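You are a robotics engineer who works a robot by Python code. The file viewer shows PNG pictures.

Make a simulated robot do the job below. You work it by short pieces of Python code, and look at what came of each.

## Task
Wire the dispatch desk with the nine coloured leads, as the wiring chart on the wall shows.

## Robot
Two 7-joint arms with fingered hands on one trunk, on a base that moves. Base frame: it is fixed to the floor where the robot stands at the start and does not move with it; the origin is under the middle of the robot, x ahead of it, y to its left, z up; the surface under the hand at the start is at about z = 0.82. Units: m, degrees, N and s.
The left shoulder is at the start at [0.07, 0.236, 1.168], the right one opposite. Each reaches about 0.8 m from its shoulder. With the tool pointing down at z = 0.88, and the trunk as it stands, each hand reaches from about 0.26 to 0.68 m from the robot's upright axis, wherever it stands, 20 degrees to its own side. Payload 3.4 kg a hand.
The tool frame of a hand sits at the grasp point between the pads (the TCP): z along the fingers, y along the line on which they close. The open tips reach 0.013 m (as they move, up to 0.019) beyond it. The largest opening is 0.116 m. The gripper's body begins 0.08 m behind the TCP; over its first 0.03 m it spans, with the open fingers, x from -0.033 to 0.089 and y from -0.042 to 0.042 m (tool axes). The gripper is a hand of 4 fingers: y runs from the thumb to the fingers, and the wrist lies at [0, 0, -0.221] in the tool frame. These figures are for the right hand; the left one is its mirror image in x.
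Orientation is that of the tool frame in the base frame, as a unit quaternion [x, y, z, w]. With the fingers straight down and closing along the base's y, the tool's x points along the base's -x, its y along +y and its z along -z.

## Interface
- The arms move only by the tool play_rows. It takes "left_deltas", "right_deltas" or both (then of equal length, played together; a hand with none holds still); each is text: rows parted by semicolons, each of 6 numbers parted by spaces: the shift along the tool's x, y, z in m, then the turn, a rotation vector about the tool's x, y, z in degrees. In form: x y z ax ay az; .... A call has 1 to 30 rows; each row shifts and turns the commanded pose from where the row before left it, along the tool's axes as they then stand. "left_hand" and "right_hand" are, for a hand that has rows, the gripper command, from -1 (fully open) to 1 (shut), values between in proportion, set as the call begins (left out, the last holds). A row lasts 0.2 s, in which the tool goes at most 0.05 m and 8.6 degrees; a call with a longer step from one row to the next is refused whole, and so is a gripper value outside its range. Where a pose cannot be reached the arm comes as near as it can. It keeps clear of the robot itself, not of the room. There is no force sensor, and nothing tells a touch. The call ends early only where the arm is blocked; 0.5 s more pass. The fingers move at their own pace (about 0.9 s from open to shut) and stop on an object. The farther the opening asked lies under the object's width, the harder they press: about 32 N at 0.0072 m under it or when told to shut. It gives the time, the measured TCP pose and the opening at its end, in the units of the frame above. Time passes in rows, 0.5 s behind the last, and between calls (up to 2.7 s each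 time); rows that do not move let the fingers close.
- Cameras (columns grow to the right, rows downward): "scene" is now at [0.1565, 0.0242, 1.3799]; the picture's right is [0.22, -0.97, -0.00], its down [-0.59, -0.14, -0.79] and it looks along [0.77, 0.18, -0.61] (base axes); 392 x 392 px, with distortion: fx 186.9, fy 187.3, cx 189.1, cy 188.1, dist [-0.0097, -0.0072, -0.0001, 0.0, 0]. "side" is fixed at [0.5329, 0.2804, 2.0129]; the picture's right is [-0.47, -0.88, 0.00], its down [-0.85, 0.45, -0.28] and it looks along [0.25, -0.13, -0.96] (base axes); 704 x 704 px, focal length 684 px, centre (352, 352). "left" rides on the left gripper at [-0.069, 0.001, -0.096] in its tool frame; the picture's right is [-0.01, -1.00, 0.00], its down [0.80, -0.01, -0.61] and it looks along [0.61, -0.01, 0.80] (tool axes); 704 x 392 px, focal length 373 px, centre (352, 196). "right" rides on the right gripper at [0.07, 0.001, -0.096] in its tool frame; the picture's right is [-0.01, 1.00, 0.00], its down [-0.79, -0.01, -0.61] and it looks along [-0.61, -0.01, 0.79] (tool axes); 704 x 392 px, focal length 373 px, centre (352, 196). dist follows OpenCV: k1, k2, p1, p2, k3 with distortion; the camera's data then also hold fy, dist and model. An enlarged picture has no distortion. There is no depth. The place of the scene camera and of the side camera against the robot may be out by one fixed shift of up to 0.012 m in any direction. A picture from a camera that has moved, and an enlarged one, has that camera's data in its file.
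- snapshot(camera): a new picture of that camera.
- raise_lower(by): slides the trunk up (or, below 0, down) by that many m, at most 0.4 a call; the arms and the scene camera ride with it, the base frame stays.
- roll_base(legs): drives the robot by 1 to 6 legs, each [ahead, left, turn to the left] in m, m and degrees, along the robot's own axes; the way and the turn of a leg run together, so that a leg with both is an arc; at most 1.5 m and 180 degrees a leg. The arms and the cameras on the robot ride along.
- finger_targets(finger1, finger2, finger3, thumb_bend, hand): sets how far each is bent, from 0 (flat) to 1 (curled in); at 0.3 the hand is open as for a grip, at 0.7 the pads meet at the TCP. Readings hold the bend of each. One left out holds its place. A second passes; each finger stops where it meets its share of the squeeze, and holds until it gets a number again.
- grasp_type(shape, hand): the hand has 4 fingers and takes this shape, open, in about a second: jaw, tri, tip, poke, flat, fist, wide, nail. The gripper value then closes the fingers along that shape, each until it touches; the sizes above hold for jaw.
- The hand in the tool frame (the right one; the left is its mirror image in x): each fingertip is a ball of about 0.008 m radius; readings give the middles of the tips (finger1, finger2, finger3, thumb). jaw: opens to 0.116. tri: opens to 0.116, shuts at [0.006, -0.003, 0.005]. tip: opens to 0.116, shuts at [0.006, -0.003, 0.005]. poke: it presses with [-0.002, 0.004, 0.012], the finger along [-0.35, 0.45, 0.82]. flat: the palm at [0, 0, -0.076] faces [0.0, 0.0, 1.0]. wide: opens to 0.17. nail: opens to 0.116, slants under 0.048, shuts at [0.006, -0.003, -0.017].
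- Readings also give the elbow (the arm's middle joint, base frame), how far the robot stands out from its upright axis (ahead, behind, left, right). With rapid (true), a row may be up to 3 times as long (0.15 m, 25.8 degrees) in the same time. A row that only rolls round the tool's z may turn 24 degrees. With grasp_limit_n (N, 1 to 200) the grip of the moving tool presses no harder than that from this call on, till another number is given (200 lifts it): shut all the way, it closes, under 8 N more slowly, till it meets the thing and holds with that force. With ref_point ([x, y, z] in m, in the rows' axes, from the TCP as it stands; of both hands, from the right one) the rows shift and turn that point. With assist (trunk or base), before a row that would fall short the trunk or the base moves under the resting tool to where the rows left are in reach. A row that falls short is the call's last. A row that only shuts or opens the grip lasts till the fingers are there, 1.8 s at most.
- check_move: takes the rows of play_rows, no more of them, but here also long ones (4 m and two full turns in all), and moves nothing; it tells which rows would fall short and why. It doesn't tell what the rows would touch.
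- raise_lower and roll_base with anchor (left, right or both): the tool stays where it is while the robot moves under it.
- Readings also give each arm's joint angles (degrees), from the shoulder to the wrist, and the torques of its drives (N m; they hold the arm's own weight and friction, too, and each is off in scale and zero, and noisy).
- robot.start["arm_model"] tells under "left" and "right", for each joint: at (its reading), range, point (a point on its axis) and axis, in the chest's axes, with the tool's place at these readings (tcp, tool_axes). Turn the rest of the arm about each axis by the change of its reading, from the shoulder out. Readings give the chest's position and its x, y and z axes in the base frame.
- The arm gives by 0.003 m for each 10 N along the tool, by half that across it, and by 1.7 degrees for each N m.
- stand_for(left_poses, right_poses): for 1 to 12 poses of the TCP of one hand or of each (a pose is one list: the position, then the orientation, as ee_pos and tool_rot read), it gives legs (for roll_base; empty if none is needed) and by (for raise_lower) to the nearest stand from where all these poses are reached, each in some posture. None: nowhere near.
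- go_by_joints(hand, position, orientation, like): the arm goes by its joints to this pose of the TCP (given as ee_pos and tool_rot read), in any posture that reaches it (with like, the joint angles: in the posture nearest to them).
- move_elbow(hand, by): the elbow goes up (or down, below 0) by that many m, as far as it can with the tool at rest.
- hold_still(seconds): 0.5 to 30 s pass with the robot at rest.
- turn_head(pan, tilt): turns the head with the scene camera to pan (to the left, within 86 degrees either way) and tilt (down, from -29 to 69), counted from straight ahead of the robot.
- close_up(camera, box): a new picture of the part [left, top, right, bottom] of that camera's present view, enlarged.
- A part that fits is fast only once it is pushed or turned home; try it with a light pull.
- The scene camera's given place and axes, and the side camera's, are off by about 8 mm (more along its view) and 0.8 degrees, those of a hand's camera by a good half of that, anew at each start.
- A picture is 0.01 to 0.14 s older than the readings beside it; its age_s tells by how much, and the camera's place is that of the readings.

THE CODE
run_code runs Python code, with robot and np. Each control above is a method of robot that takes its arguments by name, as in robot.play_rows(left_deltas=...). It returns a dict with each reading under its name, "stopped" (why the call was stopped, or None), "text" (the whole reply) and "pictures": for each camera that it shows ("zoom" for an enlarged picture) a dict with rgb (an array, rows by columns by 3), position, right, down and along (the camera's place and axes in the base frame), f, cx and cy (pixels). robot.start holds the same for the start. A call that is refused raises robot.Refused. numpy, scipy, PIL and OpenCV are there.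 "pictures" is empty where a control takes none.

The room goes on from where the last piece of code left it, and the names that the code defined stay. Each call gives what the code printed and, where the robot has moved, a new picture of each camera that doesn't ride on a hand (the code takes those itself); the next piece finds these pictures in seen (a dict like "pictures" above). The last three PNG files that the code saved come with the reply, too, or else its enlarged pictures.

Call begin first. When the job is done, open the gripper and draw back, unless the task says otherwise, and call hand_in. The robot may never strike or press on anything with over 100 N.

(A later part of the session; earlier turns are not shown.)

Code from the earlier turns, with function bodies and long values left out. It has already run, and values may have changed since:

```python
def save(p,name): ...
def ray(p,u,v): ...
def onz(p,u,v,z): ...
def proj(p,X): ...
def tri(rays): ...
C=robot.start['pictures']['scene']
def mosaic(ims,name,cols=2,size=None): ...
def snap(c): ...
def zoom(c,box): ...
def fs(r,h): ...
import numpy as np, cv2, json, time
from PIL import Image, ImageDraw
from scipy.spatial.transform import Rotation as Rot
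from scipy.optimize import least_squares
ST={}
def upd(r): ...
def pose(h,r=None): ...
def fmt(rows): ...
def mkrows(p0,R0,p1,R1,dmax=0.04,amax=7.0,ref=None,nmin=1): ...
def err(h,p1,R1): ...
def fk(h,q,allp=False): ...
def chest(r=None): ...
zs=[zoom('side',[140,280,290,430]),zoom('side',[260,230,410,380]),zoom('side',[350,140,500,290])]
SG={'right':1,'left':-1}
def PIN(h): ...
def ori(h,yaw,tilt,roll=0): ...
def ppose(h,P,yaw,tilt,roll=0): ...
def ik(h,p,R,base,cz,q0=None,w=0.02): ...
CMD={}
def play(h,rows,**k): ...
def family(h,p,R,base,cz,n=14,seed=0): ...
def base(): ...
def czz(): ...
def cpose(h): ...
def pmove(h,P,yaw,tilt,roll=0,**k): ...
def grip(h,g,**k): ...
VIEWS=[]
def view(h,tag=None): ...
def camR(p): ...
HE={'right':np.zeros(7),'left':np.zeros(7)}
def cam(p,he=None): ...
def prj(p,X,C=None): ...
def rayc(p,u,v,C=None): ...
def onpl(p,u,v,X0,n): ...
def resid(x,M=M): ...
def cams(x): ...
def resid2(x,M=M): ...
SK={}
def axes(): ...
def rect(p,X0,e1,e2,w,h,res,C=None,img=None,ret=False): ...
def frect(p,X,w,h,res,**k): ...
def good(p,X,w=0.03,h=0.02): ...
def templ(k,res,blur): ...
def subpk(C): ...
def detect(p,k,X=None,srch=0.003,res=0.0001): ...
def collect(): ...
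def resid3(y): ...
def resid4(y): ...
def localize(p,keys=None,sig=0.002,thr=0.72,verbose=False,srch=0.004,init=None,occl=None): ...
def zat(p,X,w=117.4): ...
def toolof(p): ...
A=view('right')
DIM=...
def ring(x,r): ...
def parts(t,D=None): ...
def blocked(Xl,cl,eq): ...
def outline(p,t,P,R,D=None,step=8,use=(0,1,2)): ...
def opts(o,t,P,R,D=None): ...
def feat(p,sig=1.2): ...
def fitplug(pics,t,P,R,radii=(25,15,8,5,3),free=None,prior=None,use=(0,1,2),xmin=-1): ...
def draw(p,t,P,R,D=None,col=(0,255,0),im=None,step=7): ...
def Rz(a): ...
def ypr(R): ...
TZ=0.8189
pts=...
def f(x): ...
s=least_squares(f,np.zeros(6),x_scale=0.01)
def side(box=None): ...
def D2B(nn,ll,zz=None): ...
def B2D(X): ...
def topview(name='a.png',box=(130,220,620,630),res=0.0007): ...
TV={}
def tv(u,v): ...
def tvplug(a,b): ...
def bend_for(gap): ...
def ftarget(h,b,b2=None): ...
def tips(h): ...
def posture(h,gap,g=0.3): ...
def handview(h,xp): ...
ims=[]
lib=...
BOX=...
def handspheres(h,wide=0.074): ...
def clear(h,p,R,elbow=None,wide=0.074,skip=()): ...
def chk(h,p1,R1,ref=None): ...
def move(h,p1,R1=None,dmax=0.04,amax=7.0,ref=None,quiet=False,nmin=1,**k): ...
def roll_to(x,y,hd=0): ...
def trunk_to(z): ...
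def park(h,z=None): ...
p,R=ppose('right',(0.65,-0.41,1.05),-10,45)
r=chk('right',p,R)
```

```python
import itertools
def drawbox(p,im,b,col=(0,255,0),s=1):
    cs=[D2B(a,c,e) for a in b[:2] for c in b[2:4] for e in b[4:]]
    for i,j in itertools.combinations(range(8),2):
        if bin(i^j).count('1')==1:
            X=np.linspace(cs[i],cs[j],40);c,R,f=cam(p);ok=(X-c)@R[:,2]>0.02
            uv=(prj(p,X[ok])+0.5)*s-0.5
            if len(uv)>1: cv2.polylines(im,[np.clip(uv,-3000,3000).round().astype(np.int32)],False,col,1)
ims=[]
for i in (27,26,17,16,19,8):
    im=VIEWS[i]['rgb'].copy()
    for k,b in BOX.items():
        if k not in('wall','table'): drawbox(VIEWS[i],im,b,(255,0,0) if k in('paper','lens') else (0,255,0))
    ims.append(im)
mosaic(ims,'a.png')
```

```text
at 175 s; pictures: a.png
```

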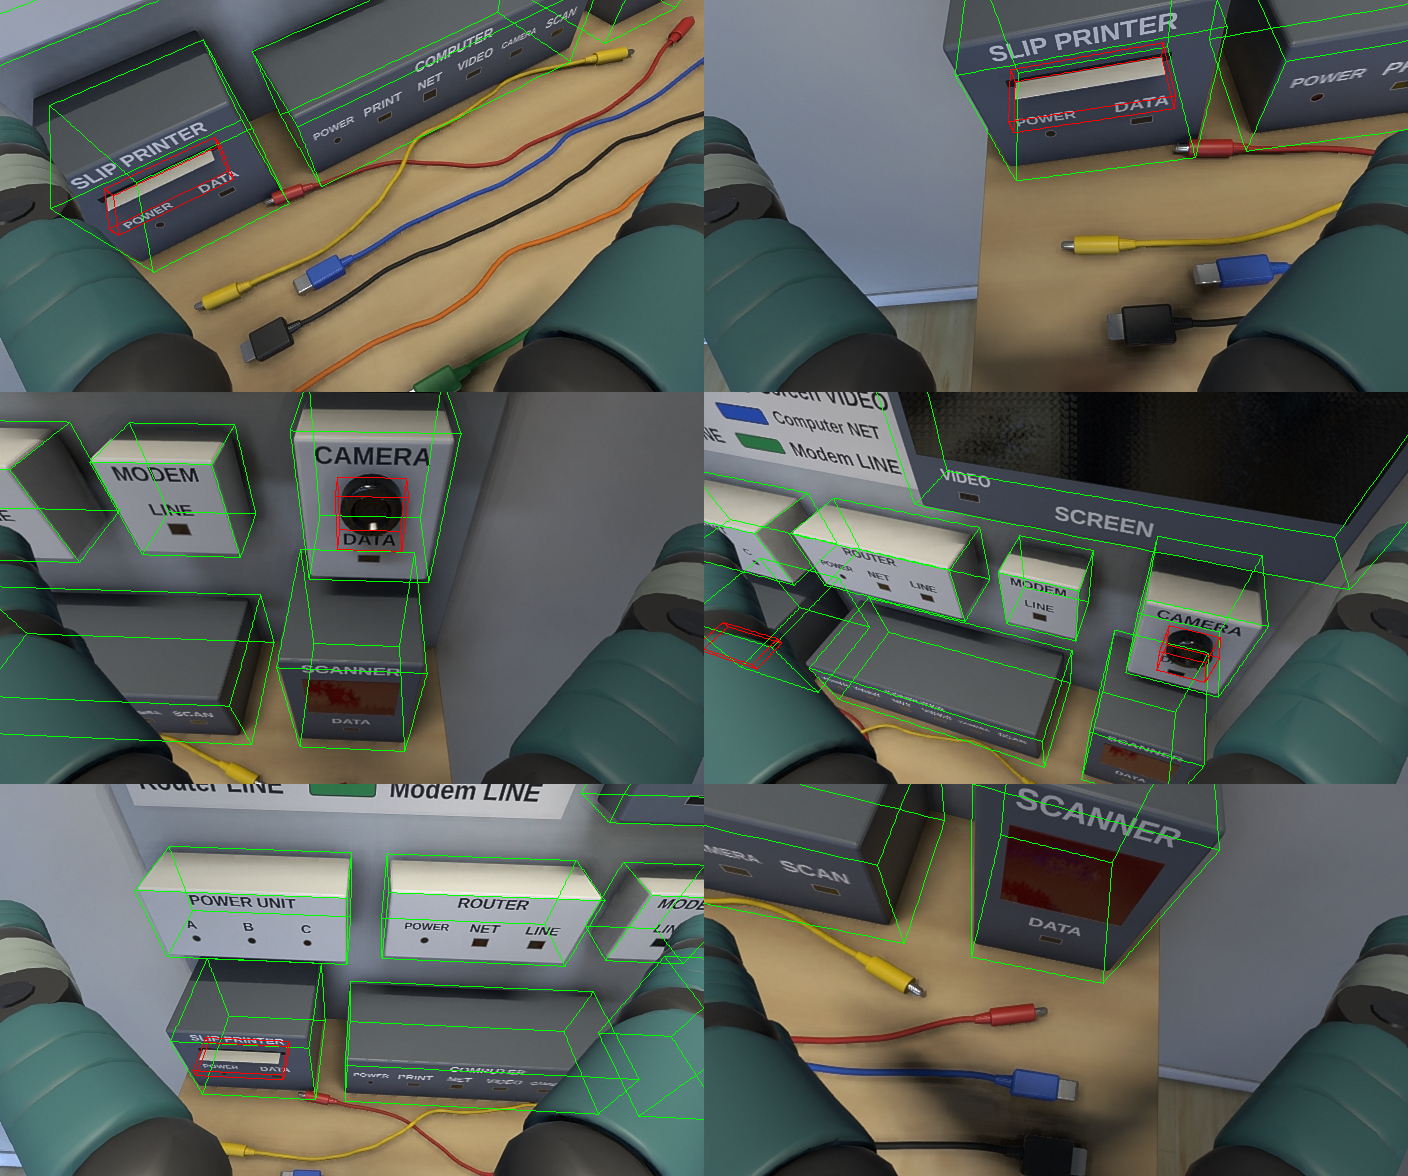

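```python
for a,b in (((111,210),(311,98)),((214,158),(461,73))):
    X,e=tri([rayc(VIEWS[27],*a),rayc(VIEWS[26],*b)]);print(B2D(X),e)
BOX['paper']=(0.867,0.9,0.358,0.441,0.888,0.894)
P,yaw=tvplug((197,213),(250,216));print(P,yaw,B2D(P))
def pinchpt(P,yaw,back=0.0195,dz=0.008): return np.array([P[0]-back*np.cos(np.radians(yaw)),P[1]-back*np.sin(np.radians(yaw)),TZ+dz])
G=pinchpt(P,yaw)
for w in (0.056,0.07): print(clear('right',*ppose('right',G,yaw,55),wide=w,skip=['table']))
upd(robot.grasp_type(shape='jaw',hand='right'));grip('right',0.62);print(tips('right'))
roll_to(0.31,0.31);trunk_to(1.18)
for q,m,el in family('right',*ppose('right',G,yaw,55),base(),czz(),n=8): print('   ',q.round(0),round(m),el.round(2))
p,R=ppose('right',(0.80,0.1,1.03),30,55)
print(chk('right',p,R)['text'])
pmove('right',(0.80,0.1,1.03),30,55)
```

```text
[0.8744 0.4409 0.8965] [0.0003291165175578164, 0.00032911651755789163]
[0.8693 0.3591 0.9028] [0.000344351641221735, 0.00034435164122194713]
[0.8285 0.3852 0.8239] 84.20292519341176 [0.8104 0.4218 0.8239]
[(3.1, 'paper', 13), (13.4, 'printer', 13), (31.8, 'computer', 14)]
[(-9.3, 'paper', 13), (0.5, 'printer', 13), (31.8, 'computer', 14)]
[[ 0.0183  0.0184  0.0047]
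 [-0.0192  0.0194  0.0049]
 [-0.0187 -0.0194  0.0046]
 [ 0.0185 -0.0192  0.005 ]]
base (0.3102, 0.3077, 0.1) None
    [  89.   17. -130.   76.   12.   23.  161.] 11 [0.65 0.01 1.16]
    [  78.   23. -111.   76.  151.  -25.    8.] 13 [ 0.64 -0.01  1.12]
    [  78.   23. -111.   76.  -29.   25. -172.] 0 [ 0.64 -0.01  1.12]
    [  66.   26.  -93.   76.  -57.   32. -156.] 16 [ 0.62 -0.02  1.07]
    [ 66.  26. -93.  76. 123. -32.  24.] 41 [ 0.62 -0.02  1.07]
    [  53.   25.  -74.   76.  -76.   41. -149.] 23 [ 0.6  -0.02  1.03]
    [ 53.  25. -74.  76. 104. -41.  31.] 48 [ 0.6  -0.02  1.03]
    [  42.   20.  -56.   76.  -92.   52. -148.] 24 [0.57 0.   1.  ]
    [ 42.  20. -56.  76.  88. -52.  32.] 43 [0.57 0.   0.99]
    [  32.   10.  -37.   76. -108.   64. -150.] 22 [0.55 0.04 0.96]
    [ 32.  10. -37.  76.  72. -64.  30.] 33 [0.55 0.04 0.96]
    [  25.   -3.  -19.   76. -125.   76. -157.] 15 [0.52 0.09 0.95]
    [ 25.  -3. -19.  76.  55. -76.  23.] 20 [0.52 0.09 0.95]
    [  22.  -19.    0.   76. -144.   87. -167.] 4 [0.51 0.16 0.95]
    [ 22. -19.   0.  76.  36. -87.  13.] 4 [0.51 0.16 0.95]
every row is in reach
right fingertips at the last pose, as now bent (base frame): [[0.828, 0.094, 1.061], [0.809, 0.083, 1.03], [0.79, 0.116, 1.03], [0.809, 0.127, 1.061]]
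right err mm [0.7 1.8 0.7] deg [ 0.3 -0.1 -0.1] q [-28, 98, 25, 136, 62, -33, 127] elbow [ 0.43 -0.2   1.22]
at 184 s; pictures: scene, side
```

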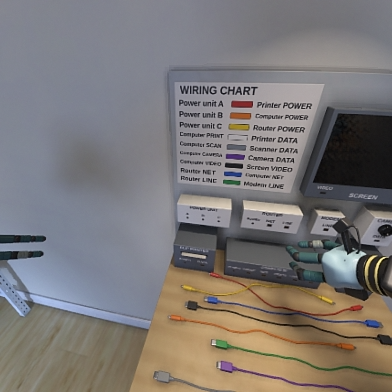

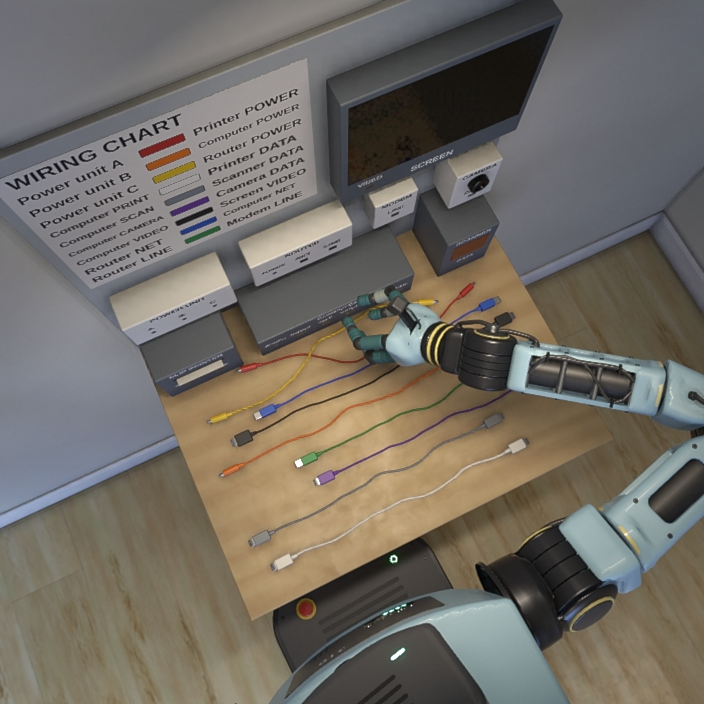

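```python
BOX['paper']=(0.869,0.9,0.358,0.441,0.895,0.903)
r=upd(robot.move_elbow(hand='right',by=-0.17));print(ST['right_joint angles'],ST['right_elbow'],err('right',*CMD['right']))
p,R=ppose('right',G+[-0.01,0,0.1],yaw,55)
print(chk('right',p,R)['text'])
pmove('right',G+[-0.01,0,0.1],yaw,55)
print(clear('right',*pose('right'),ST['right_elbow'],wide=0.056))
pmove('right',G+[0,0,0.035],yaw,55,dmax=0.02)
A=view('right');localize(A,verbose=True,sig=0.004,srch=0.006);Z=zat(A,P-Rz(yaw)[:,0]*0.012,w=200)
mosaic([A,draw(Z,'bar',P+[0,0,0.001],Rz(yaw))],'a.png',cols=1)
```

```text
[-47.9, 94.9, 46.9, 135.6, 64.5, -36.7, 123.4] [0.4264, -0.1992, 1.193] (array([ 0.0009, -0.0006,  0.0009]), array([ 0.2507, -0.0513, -0.071 ]))
right hand would fall short: row 5 (row 5: joint 1, 2, 7 at its end (1 is at the shoulder); short by 0.059 m and 11.0 degrees; another posture of the arm reaches the last pose; with assist the robot looks for a place from which the rows are in reach)
right fingertips at the last pose, as now bent (base frame): [[0.837, 0.385, 0.958], [0.835, 0.364, 0.927], [0.797, 0.367, 0.927], [0.799, 0.389, 0.958]]
right err mm [  2.9  55.8 -19.2] deg [-0.6  0.2 11.3] q [-65, 147, 43, 106, 17, 11, 169] elbow [ 0.61 -0.06  1.26]
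['right hand out of reach, approached as far as the arm can: row 7 (row 7: joint 1, 2, 7 at its end (1 is at the shoulder); short by 0.025 m and 5.0 degrees)', "right joints allow a turn about the tool's z of: [0.0, -350.0]"]
Traceback (most recent call last):
  File "code28", line 6, in <module>
    pmove('right',G+[-0.01,0,0.1],yaw,55)
    ~~~~~^^^^^^^^^^^^^^^^^^^^^^^^^^^^^^^^
RuntimeError: move fell short
at 188 s; pictures: scene, side
```

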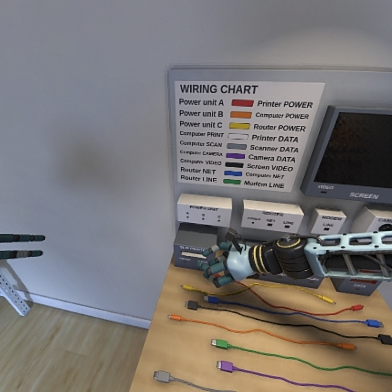

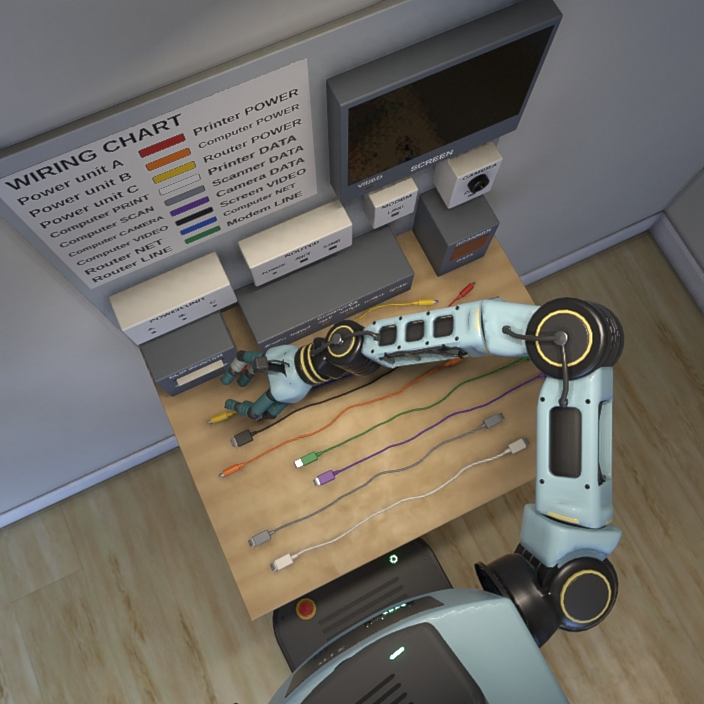

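```python
lib=r'''
def pmove(h,P,yaw,tilt,roll=0,**k):
    p,R=ppose(h,P,yaw,tilt,roll);p0,R0=cpose(h)
    if np.linalg.norm(p-p0)>0.04 or Rot.from_matrix(R0.T@R).magnitude()>0.15:
        t=chk(h,p,R,PIN(h))['text']
        if not t.startswith('every row'): raise RuntimeError(t.split('\n')[0])
    return move(h,p,R,ref=PIN(h),**k)
def goj(h,P,yaw,tilt,j3=-50,roll=0):
    p,R=ppose(h,P,yaw,tilt,roll)
    fam=[f for f in family(h,p,R,base(),czz(),n=10) if f[0][5]<0 and f[0][6]>-40]
    q=max(fam,key=lambda f:min(f[1],18)-0.2*abs(f[0][2]-j3))[0]
    r=upd(robot.go_by_joints(hand=h,position=[float(x) for x in p],orientation=[float(x) for x in Rot.from_matrix(R).as_quat()],like=[float(x) for x in q]))
    CMD[h]=(p,R);e=err(h,p,R)
    print(h,'goj',r['stopped'],np.round(r[h+'_joint angles']).astype(int).tolist(),(e[0]*1000).round(1),np.round(r[h+'_elbow'],2))
    if r['stopped'] or np.linalg.norm(e[0])>0.01: CMD.pop(h);raise RuntimeError('goj')
def rel(x,y,z): b=base();return np.array([b[0],b[1],0])+Rz(b[2])@np.array([x,y,z])
'''
open('lib13.py','w').write(lib); exec(lib)
pmove('right',(0.78,0.15,1.05),50,55)
roll_to(0.12,0.31)
goj('right',rel(0.55,-0.2,1.08),25,55,j3=-55)
goj('left',rel(0.50,0.40,1.05),0,50,j3=-55)
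```

```text
right err mm [ 1.1  2.  -1.8] deg [ 0.1 -0.1  0.2] q [-11, 138, 1, 132, 44, 12, 160] elbow [ 0.45 -0.11  1.38]
base (0.1217, 0.3087, 0.2) None
right goj None [71, 71, -60, 123, 65, -55, 122] [-0.2  0.7  0.1] [ 0.3  -0.18  1.15]
left goj None [56, 102, -52, 126, 70, -46, 128] [-0.  -1.2  0.1] [0.17 0.82 1.21]
at 197 s; pictures: scene, side
```

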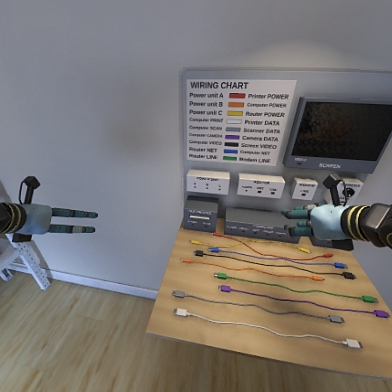

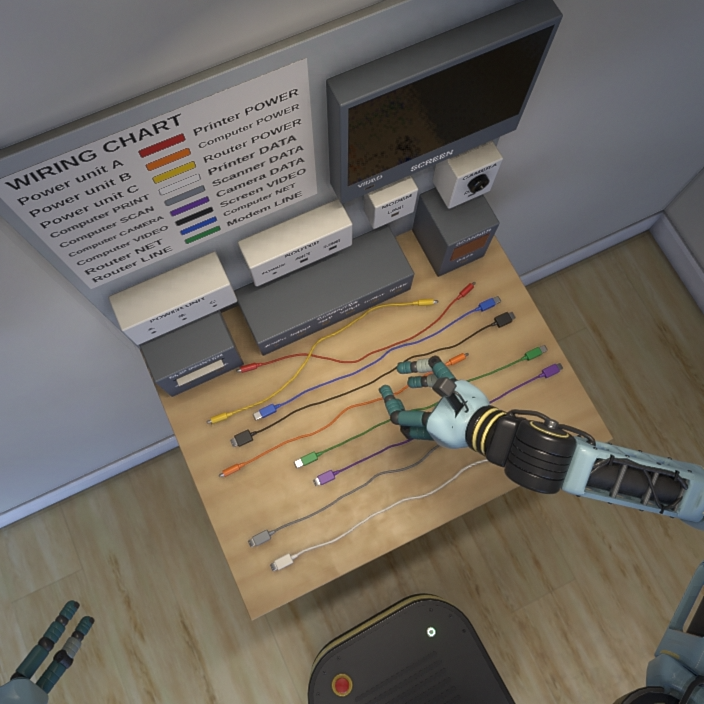

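```python
def park(h): goj(h,rel(0.48,-0.33*SG[h],1.0),base()[2],40,j3=-45)
park('left')
pmove('right',rel(0.47,0.04,1.0),yaw,55)
roll_to(0.31,0.31)
pmove('right',G+[-0.01,0,0.1],yaw,55)
print(clear('right',*pose('right'),ST['right_elbow'],wide=0.056))
pmove('right',G+[-0.003,0,0.035],yaw,55,dmax=0.02)
A=view('right');localize(A,verbose=True,sig=0.004,srch=0.006);Z=zat(A,P-Rz(yaw)[:,0]*0.012,w=200)
mosaic([A,draw(Z,'bar',P+[0,0,0.001],Rz(yaw))],'a.png',cols=1)
```

```text
left goj None [52, 89, -50, 131, 62, -62, 138] [ 1.2 -0.5  0.2] [0.22 0.82 1.18]
right err mm [-0.7  0.3 -0.5] deg [ 0.1 -0.3  0.2] q [64, 38, -65, 106, 96, -52, 62] elbow [ 0.4  -0.07  1.09]
base (0.3075, 0.3096, 0.4) None
right err mm [-0.  -0.5  0.9] deg [ 0.   0.2 -0.1] q [58, 31, -67, 92, 96, -49, 49] elbow [ 0.6  -0.04  1.06]
[(37.3, 'printer', 10), (41.1, 'paper', 10), (71.8, 'power', 13)]
right err mm [-1.7 -0.7  1.7] deg [ 0.1  0.2 -0. ] q [53, 28, -69, 83, 98, -45, 38] elbow [ 0.59 -0.02  1.04]
at 206 s; pictures: scene, side, a.png
```

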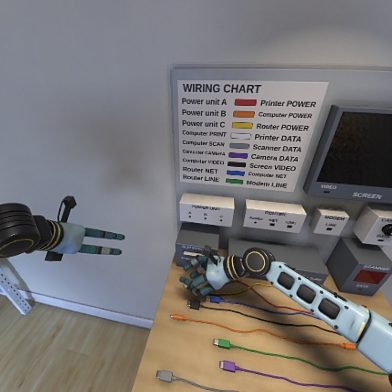

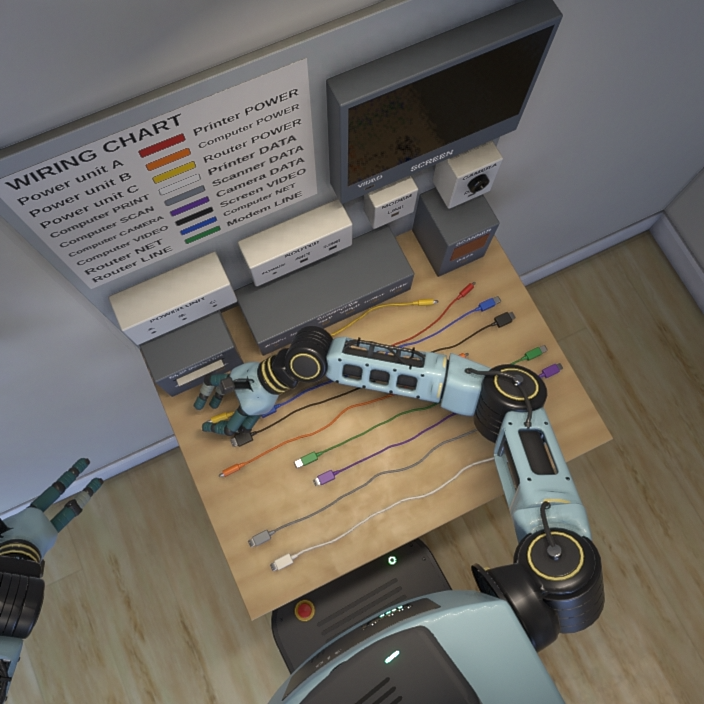

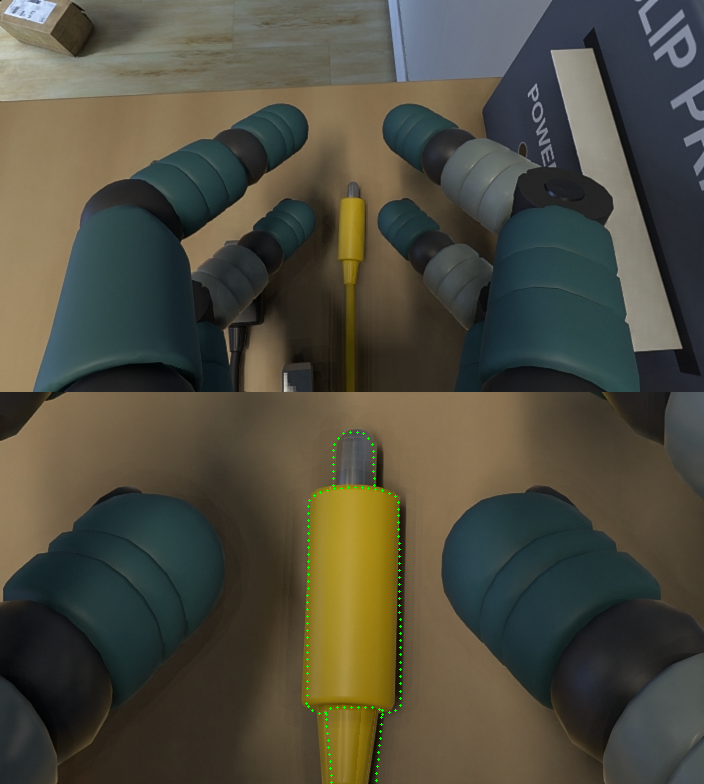

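```python
lib=r'''
def fingerballs(h,T,tp):
    p,R=T;B=[]
    for t in np.array(tp):
        s=np.sign(t[1]) if abs(t[1])>0.002 else 1
        a=np.radians(34 if t[2]>-0.008 else 55) if abs(t[1])<0.04 else np.radians(-5)
        d=np.array([0,s*np.sin(a),-np.cos(a)])
        for k in np.arange(0,0.05,0.005): B.append(np.r_[p+R@(t+d*k),0.0088+0.03*k])
    return np.array(B)
def setocc(p,B):
    c=cam(p)[0]
    def occ(X):
        d=X-c;L=np.linalg.norm(d,axis=1);d=d/L[:,None];v=B[:,:3]-c;t=d@v.T
        d2=(v*v).sum(1)[None]-t*t
        return ((d2<B[None,:,3]**2)&(t-0.5*B[None,:,3]<L[:,None])).any(1)
    p['occ']=occ
def plugz(t): return TZ+dict(bar=0.0059,rj=0.0064,hd=0.0053,usb=0.005)[t]
def tableprior(t):
    def pr(P,R): return [(P[2]-plugz(t))/0.0006,R[2,0]/0.005,R[2,1]/0.005]
    return pr
def look(h,t,P,R,prior=None,w=None,radii=(30,20,12,8,5,3),loc=False):
    A=view(h)
    if loc: localize(A,verbose=True)
    T=toolof(A);c=cam(A)[0];X=P-R[:,0]*0.011
    Z=zat(A,X,w=w or max(117.4,0.058*373/np.linalg.norm(X-c)*704/392));setocc(Z,fingerballs(h,T,A['tips']))
    P,R,D,q=fitplug([Z],t,P,R,radii=radii,prior=prior)
    return dict(P=P,R=R,q=q,T=T,Z=Z,A=A,t=t,h=h,Pt=T[1].T@(P-T[0]),Rt=T[1].T@R)
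def show(m): return draw(m['Z'],m['t'],m['P'],m['R'])
def nudge(h,d,rv=None,about=None,**k):
    """shift (and turn about a point, world axes) the commanded pose"""
    p,R=cpose(h);Q=np.eye(3) if rv is None else Rot.from_rotvec(rv).as_matrix()
    a=p+R@PIN(h) if about is None else about
    k.setdefault('quiet',True)
    return move(h,a+Q@(p-a)+d,Q@R,**k)
def pickerr(m,back=0.0195,dz=0.008,tilt=55):
    h=m['h'];p,R=m['T'];yaw=np.degrees(np.arctan2(m['R'][1,0],m['R'][0,0]))
    G=pinchpt(m['P'],yaw,back);G[2]=m['P'][2]-plugz(m['t'])+TZ+dz
    tp=np.array(m['A']['tips']);pin=PIN(h)+np.array([0,(tp[1,1]+tp[2,1])/2,0])
    return G-(p+R@pin),Rot.from_matrix(ori(h,yaw,tilt)@R.T).as_rotvec()
def pinchpt(P,yaw,back=0.0195,dz=0.008): return np.array([P[0]-back*np.cos(np.radians(yaw)),P[1]-back*np.sin(np.radians(yaw)),TZ+dz])
def rep(m,tag=''):
    h=m['h'];Ri=ori(h,0,55);d=Ri@(m['Pt']-PIN(h))
    print(tag,'q',m['q'],'P',m['P'],'ypr',ypr(m['R']),'| in hand',(d*1000).round(2),ypr(Ri@m['Rt']))
def descend(h,t,P,R,back=0.0195,dz=0.008,steps=(0.012,0.0),tilt=55):
    m=look(h,t,P,R,tableprior(t));rep(m);ms=[m]
    for s in steps:
        d,rv=pickerr(m,back,dz,tilt);print('  pick err',(d*1000).round(1),np.degrees(rv).round(1))
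        nudge(h,d+[0,0,s],rv,dmax=0.008)
        m=look(h,t,m['P'],m['R'],tableprior(t));rep(m);ms.append(m)
    d,rv=pickerr(m,back,dz,tilt);print('  pick err',(d*1000).round(1),np.degrees(rv).round(1))
    return ms
'''
open('lib14.py','w').write(lib); exec(lib)
ms=descend('right','bar',P+[0,0,0.001],Rz(yaw),steps=(0.015,0.003))
mosaic([show(m) for m in ms]+[ms[-1]['A']],'a.png')
```

```text
q [0.53] P [0.8287 0.3854 0.8254] ypr [82.17  0.11 -0.01] | in hand [ 18.37  -2.67 -35.34] [-2.1   0.05  0.17]
  pick err [  1.9  -1.4 -33.3] [ 0.1  0.2 -2.1]
 q [0.45] P [0.8294 0.3848 0.8245] ypr [81.97  0.03 -0.01] | in hand [ 20.35   1.23 -18.39] [-0.21 -0.06 -0.01]
  pick err [ -1.2   1.  -16.3] [ 0.1 -0.  -0.2]
 q [0.53] P [0.8294 0.3856 0.8247] ypr [82.31  0.13 -0.01] | in hand [19.75 -0.58 -4.89] [ 0.46  0.23 -0.23]
  pick err [ 0.7  0.2 -2.8] [-0.1 -0.2  0.5]
at 209 s; pictures: scene, side, a.png
```

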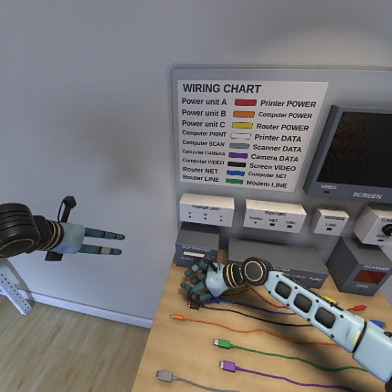

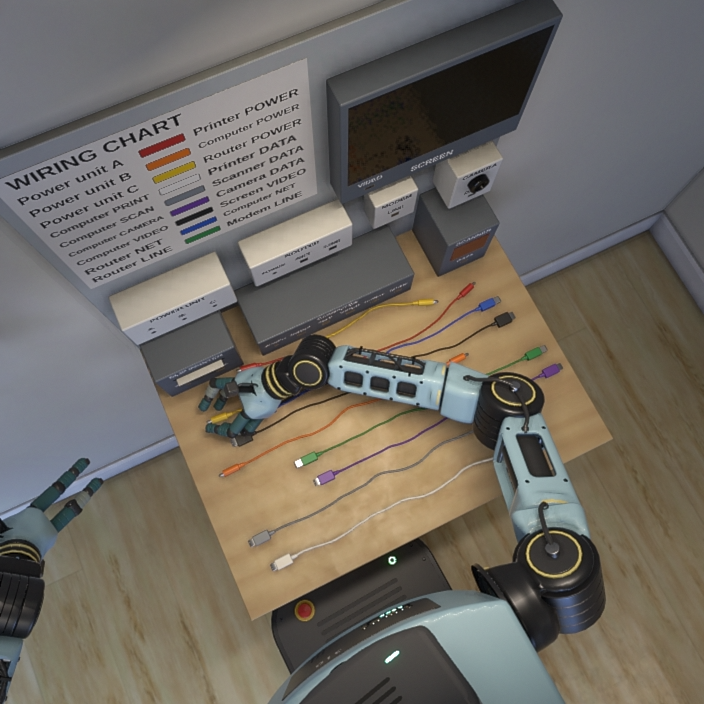

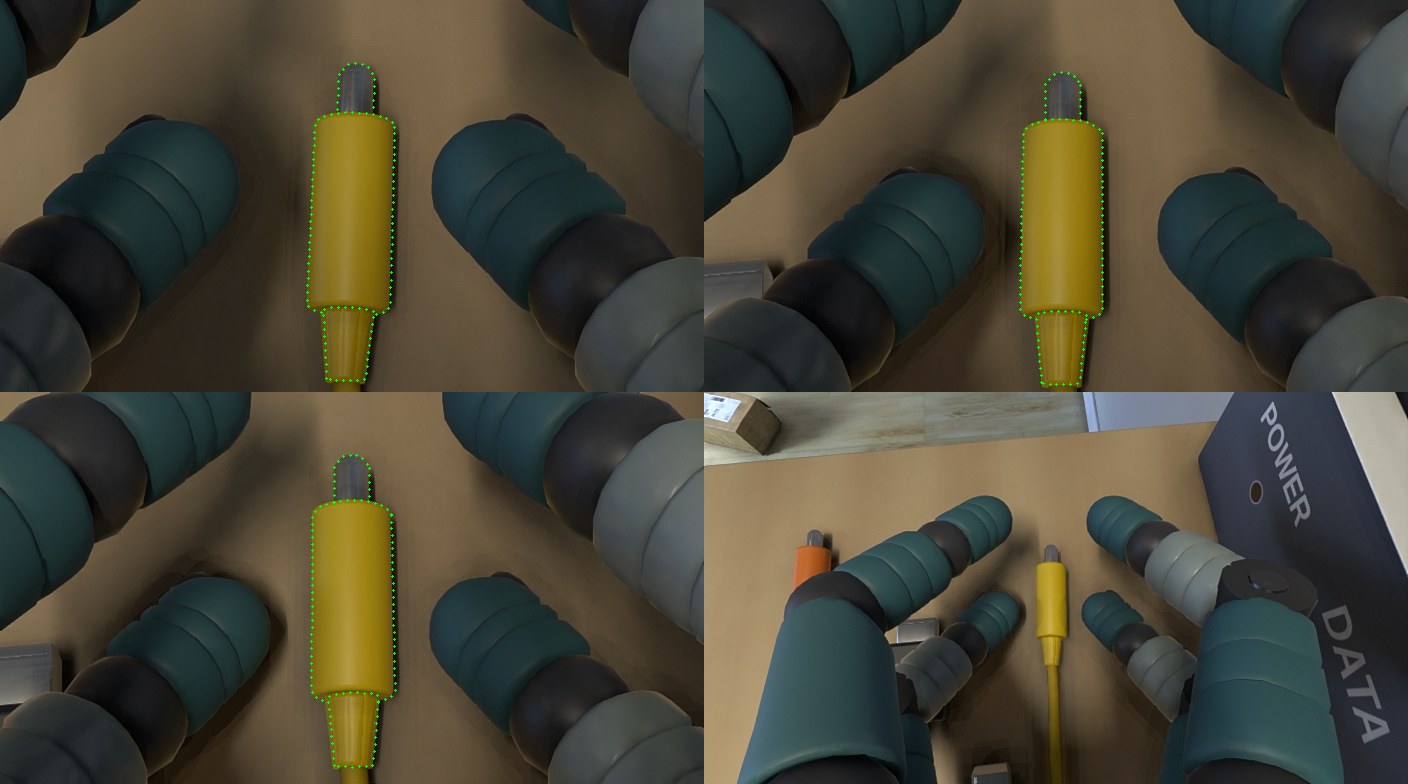

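```python
h='right';m=ms[-1]
d,rv=pickerr(m);nudge(h,d+[0,0,-0.0003],rv)
m1=look(h,'bar',m['P'],m['R'],tableprior('bar'),radii=(15,10,6,4,3));rep(m1);print(tips(h),ST['right_joint torques'])
r=ftarget(h,0.7);print(r['right_bend'],tips(h),r['right_gripper_width'],r['clock'])
m2=look(h,'bar',m1['P'],m1['R'],tableprior('bar'),radii=(20,10,6,4,3));rep(m2);print(tips(h))
nudge(h,np.array([-0.004,0,0.02]),dmax=0.006)
p,R=pose(h)
m3=look(h,'bar',p+R@m2['Pt'],R@m2['Rt'],None,radii=(20,10,6,4,3));rep(m3);print(tips(h))
mosaic([show(m1),show(m2),show(m3),cv2.resize(m1['Z']['rgb'][100:198,270:446],(704,392),interpolation=cv2.INTER_NEAREST)],'a.png')
```

```text
q [0.55] P [0.8289 0.3852 0.8248] ypr [82.39  0.18  0.  ] | in hand [19.42  0.6  -3.56] [0.08 0.58 0.13]
[[ 0.0183  0.0184  0.0047]
 [-0.0192  0.0194  0.0049]
 [-0.0187 -0.0194  0.0046]
 [ 0.0185 -0.0192  0.005 ]] [10.7, 2.67, 5.05, 3.08, -0.35, 0.25, 0.17]
[0.62, 0.71, 0.64, 0.62] [[ 0.0183  0.0184  0.0047]
 [-0.019   0.007   0.0042]
 [-0.0195 -0.016   0.0067]
 [ 0.0185 -0.0192  0.005 ]] 0.0234 211.7
 q [0.45] P [0.8278 0.3856 0.8255] ypr [81.92  0.11  0.  ] | in hand [20.12  1.18 -5.08] [-0.46  0.48  0.  ]
[[ 0.0183  0.0184  0.0047]
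 [-0.0193  0.011   0.0047]
 [-0.0198 -0.015   0.0069]
 [ 0.0185 -0.0192  0.005 ]]
 q [0.17] P [0.8251 0.3858 0.8437] ypr [ 80.98   4.79 -25.84] | in hand [19.29  1.48 -3.96] [ -1.31   5.11 -25.69]
[[ 0.0183  0.0184  0.0047]
 [-0.0195  0.0101  0.0042]
 [-0.0187 -0.0123  0.0096]
 [ 0.0185 -0.0192  0.005 ]]
at 215 s; pictures: scene, side, a.png
```

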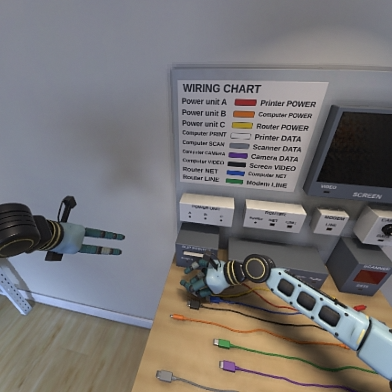

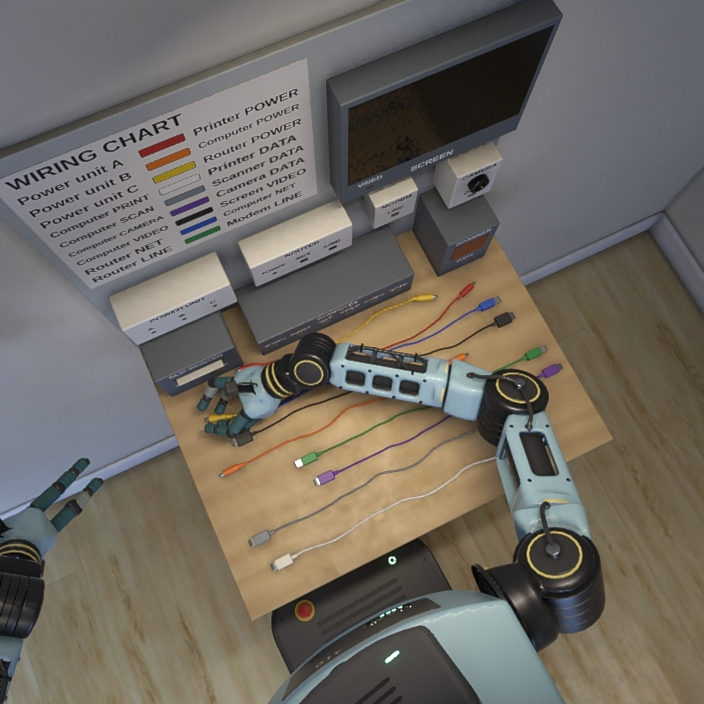

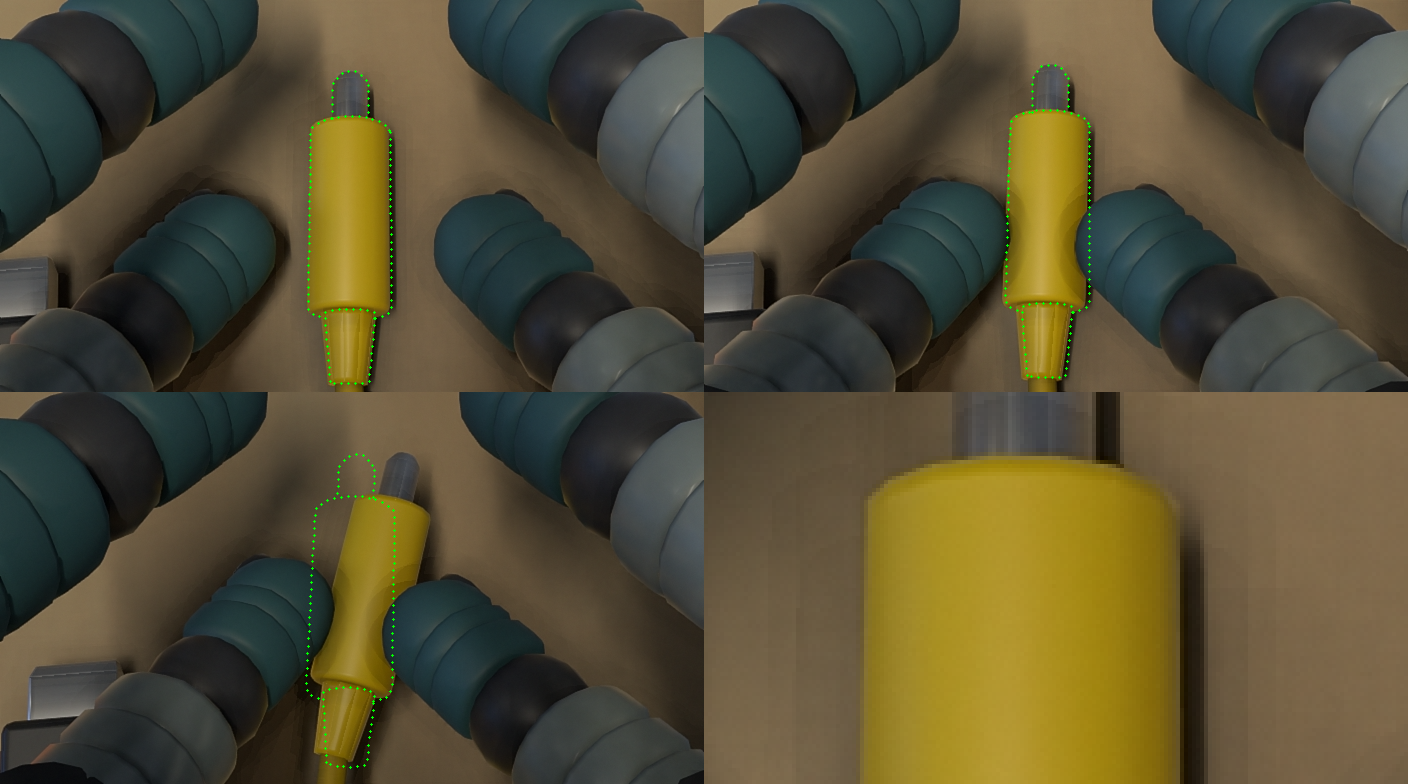

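```python
def tt(h): return (tips(h)[1:3]*1000).round(1).tolist(),ST[h+'_bend']
nudge(h,np.array([0,0,-0.015]),dmax=0.006)
ims=[]
def qz(h):
    return zoom(h,[256,130,436,270])
print(tt(h));ims.append(qz(h))
for b in (0.68,0.67,0.68,0.69,0.7):
    ftarget(h,b);print(b,tt(h));play(h,[[0]*6]);print('   ',tt(h));ims.append(qz(h))
mosaic(ims,'a.png',cols=3,size=400)
```

```text
([[-19.5, 10.1, 4.2], [-18.7, -12.3, 9.6]], [0.62, 0.69, 0.65, 0.62])
0.68 ([[-18.8, 10.9, 3.1], [-19.5, -13.4, 4.9]], [0.62, 0.68, 0.66, 0.62])
    ([[-18.8, 10.9, 3.1], [-19.0, -11.2, 5.0]], [0.62, 0.68, 0.68, 0.62])
0.67 ([[-18.6, 12.3, 5.6], [-19.3, -12.8, 5.2]], [0.62, 0.66, 0.67, 0.62])
    ([[-19.1, 11.8, 4.8], [-19.3, -12.8, 5.2]], [0.62, 0.67, 0.67, 0.62])
0.68 ([[-18.4, 11.2, 5.9], [-19.3, -11.0, 5.3]], [0.62, 0.68, 0.68, 0.62])
    ([[-19.2, 9.9, 3.9], [-19.3, -11.0, 5.3]], [0.62, 0.69, 0.68, 0.62])
0.69 ([[-19.2, 11.0, 5.9], [-18.8, -8.8, 4.6]], [0.62, 0.68, 0.69, 0.62])
    ([[-19.2, 11.0, 5.9], [-18.8, -8.8, 4.6]], [0.62, 0.68, 0.69, 0.62])
0.7 ([[-20.3, 7.8, 4.7], [-19.7, -11.4, 5.5]], [0.62, 0.7, 0.68, 0.62])
    ([[-20.3, 7.8, 4.7], [-19.7, -11.4, 5.5]], [0.62, 0.7, 0.68, 0.62])
at 225 s; pictures: scene, side, a.png
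```

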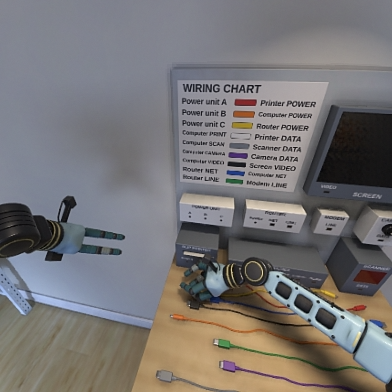

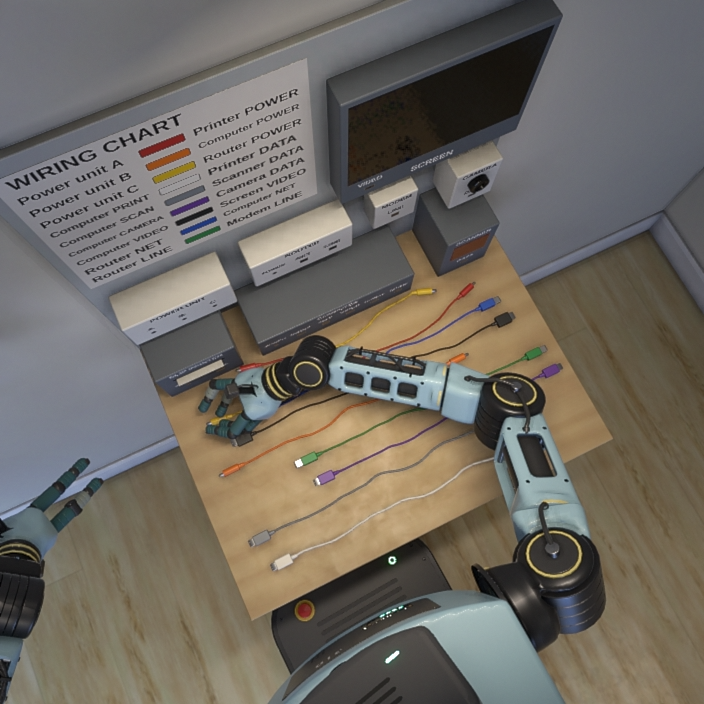

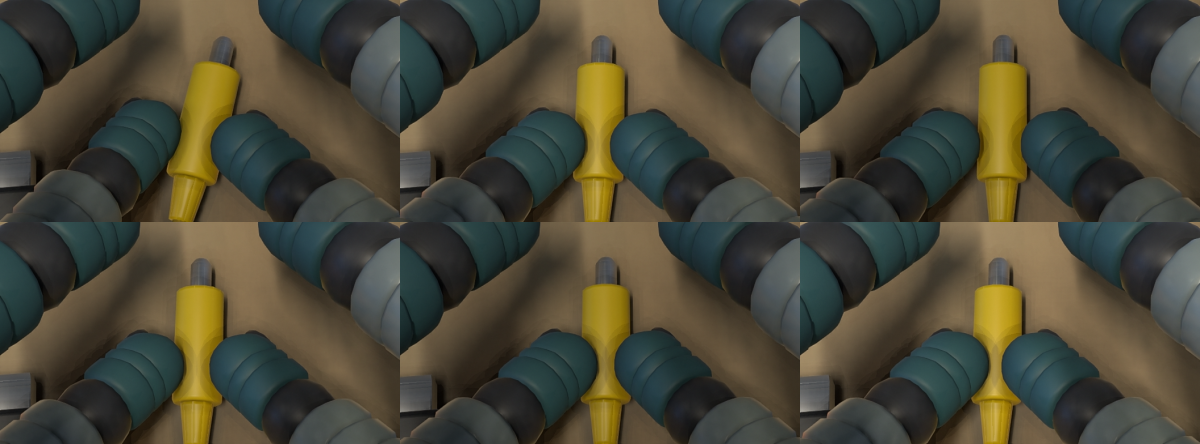

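```python
lib=r'''
def inhand(h,t,m,radii=(20,12,8,5,3),loc=False,sp=0.002,sr=0.05):
    p,R=pose(h);P0=p+R@m['Pt'];R0=R@m['Rt']
    def pr(P,Rr):
        rv=Rot.from_matrix(R0.T@Rr).as_rotvec()
        return np.r_[(P-P0)/sp,rv[0]/(0.01 if t=='bar' else sr),rv[1:]/sr]
    return look(h,t,P0,R0,pr,radii=radii,loc=loc)
'''
open('lib15.py','w').write(lib); exec(lib)
ftarget(h,0.683);print(tt(h))
m4=inhand(h,'bar',m1,radii=(30,20,12,8,5,3));rep(m4)
nudge(h,np.array([-0.01,0,0.03]),dmax=0.008)
m5=inhand(h,'bar',m4);rep(m5);print(tt(h))
upd(robot.hold_still(seconds=10))
m6=inhand(h,'bar',m5);rep(m6);print(tt(h))
nudge(h,np.array([-0.03,0,0.07]),dmax=0.01)
m7=inhand(h,'bar',m6);rep(m7);print(tt(h))
mosaic([show(m) for m in (m4,m5,m6,m7)],'a.png')
upd(robot.turn_head(pan=-8,tilt=45))
mosaic([zoom('scene',[110,130,330,350])],'b.png',cols=1,size=700)
```

```text
([[-20.3, 7.8, 4.7], [-19.5, -12.3, 6.7]], [0.62, 0.7, 0.66, 0.62])
 q [0.52] P [0.8246 0.3873 0.8252] ypr [81.33  0.67 -0.16] | in hand [20.35  0.92 -6.61] [-1.03  0.91  0.04]
 q [0.18] P [0.8116 0.3866 0.855 ] ypr [83.99  0.74 -0.18] | in hand [20.63  4.38 -8.73] [1.61 1.04 0.01]
([[-18.7, 11.5, 4.7], [-19.2, -11.0, 5.2]], [0.62, 0.68, 0.68, 0.62])
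 q [0.02] P [0.8092 0.3878 0.8543] ypr [83.94  0.53 -0.22] | in hand [21.48  6.82 -9.37] [ 1.55  0.84 -0.03]
([[-18.7, 11.5, 4.7], [-19.2, -11.0, 5.2]], [0.62, 0.68, 0.68, 0.62])
 q [0.03] P [0.7784 0.3869 0.9224] ypr [83.85  0.95 -0.26] | in hand [19.82  7.38 -9.05] [ 1.48  1.26 -0.03]
([[-18.7, 11.5, 4.7], [-19.2, -11.0, 5.2]], [0.62, 0.68, 0.68, 0.62])
at 242 s; pictures: scene, side, a.png, b.png
```

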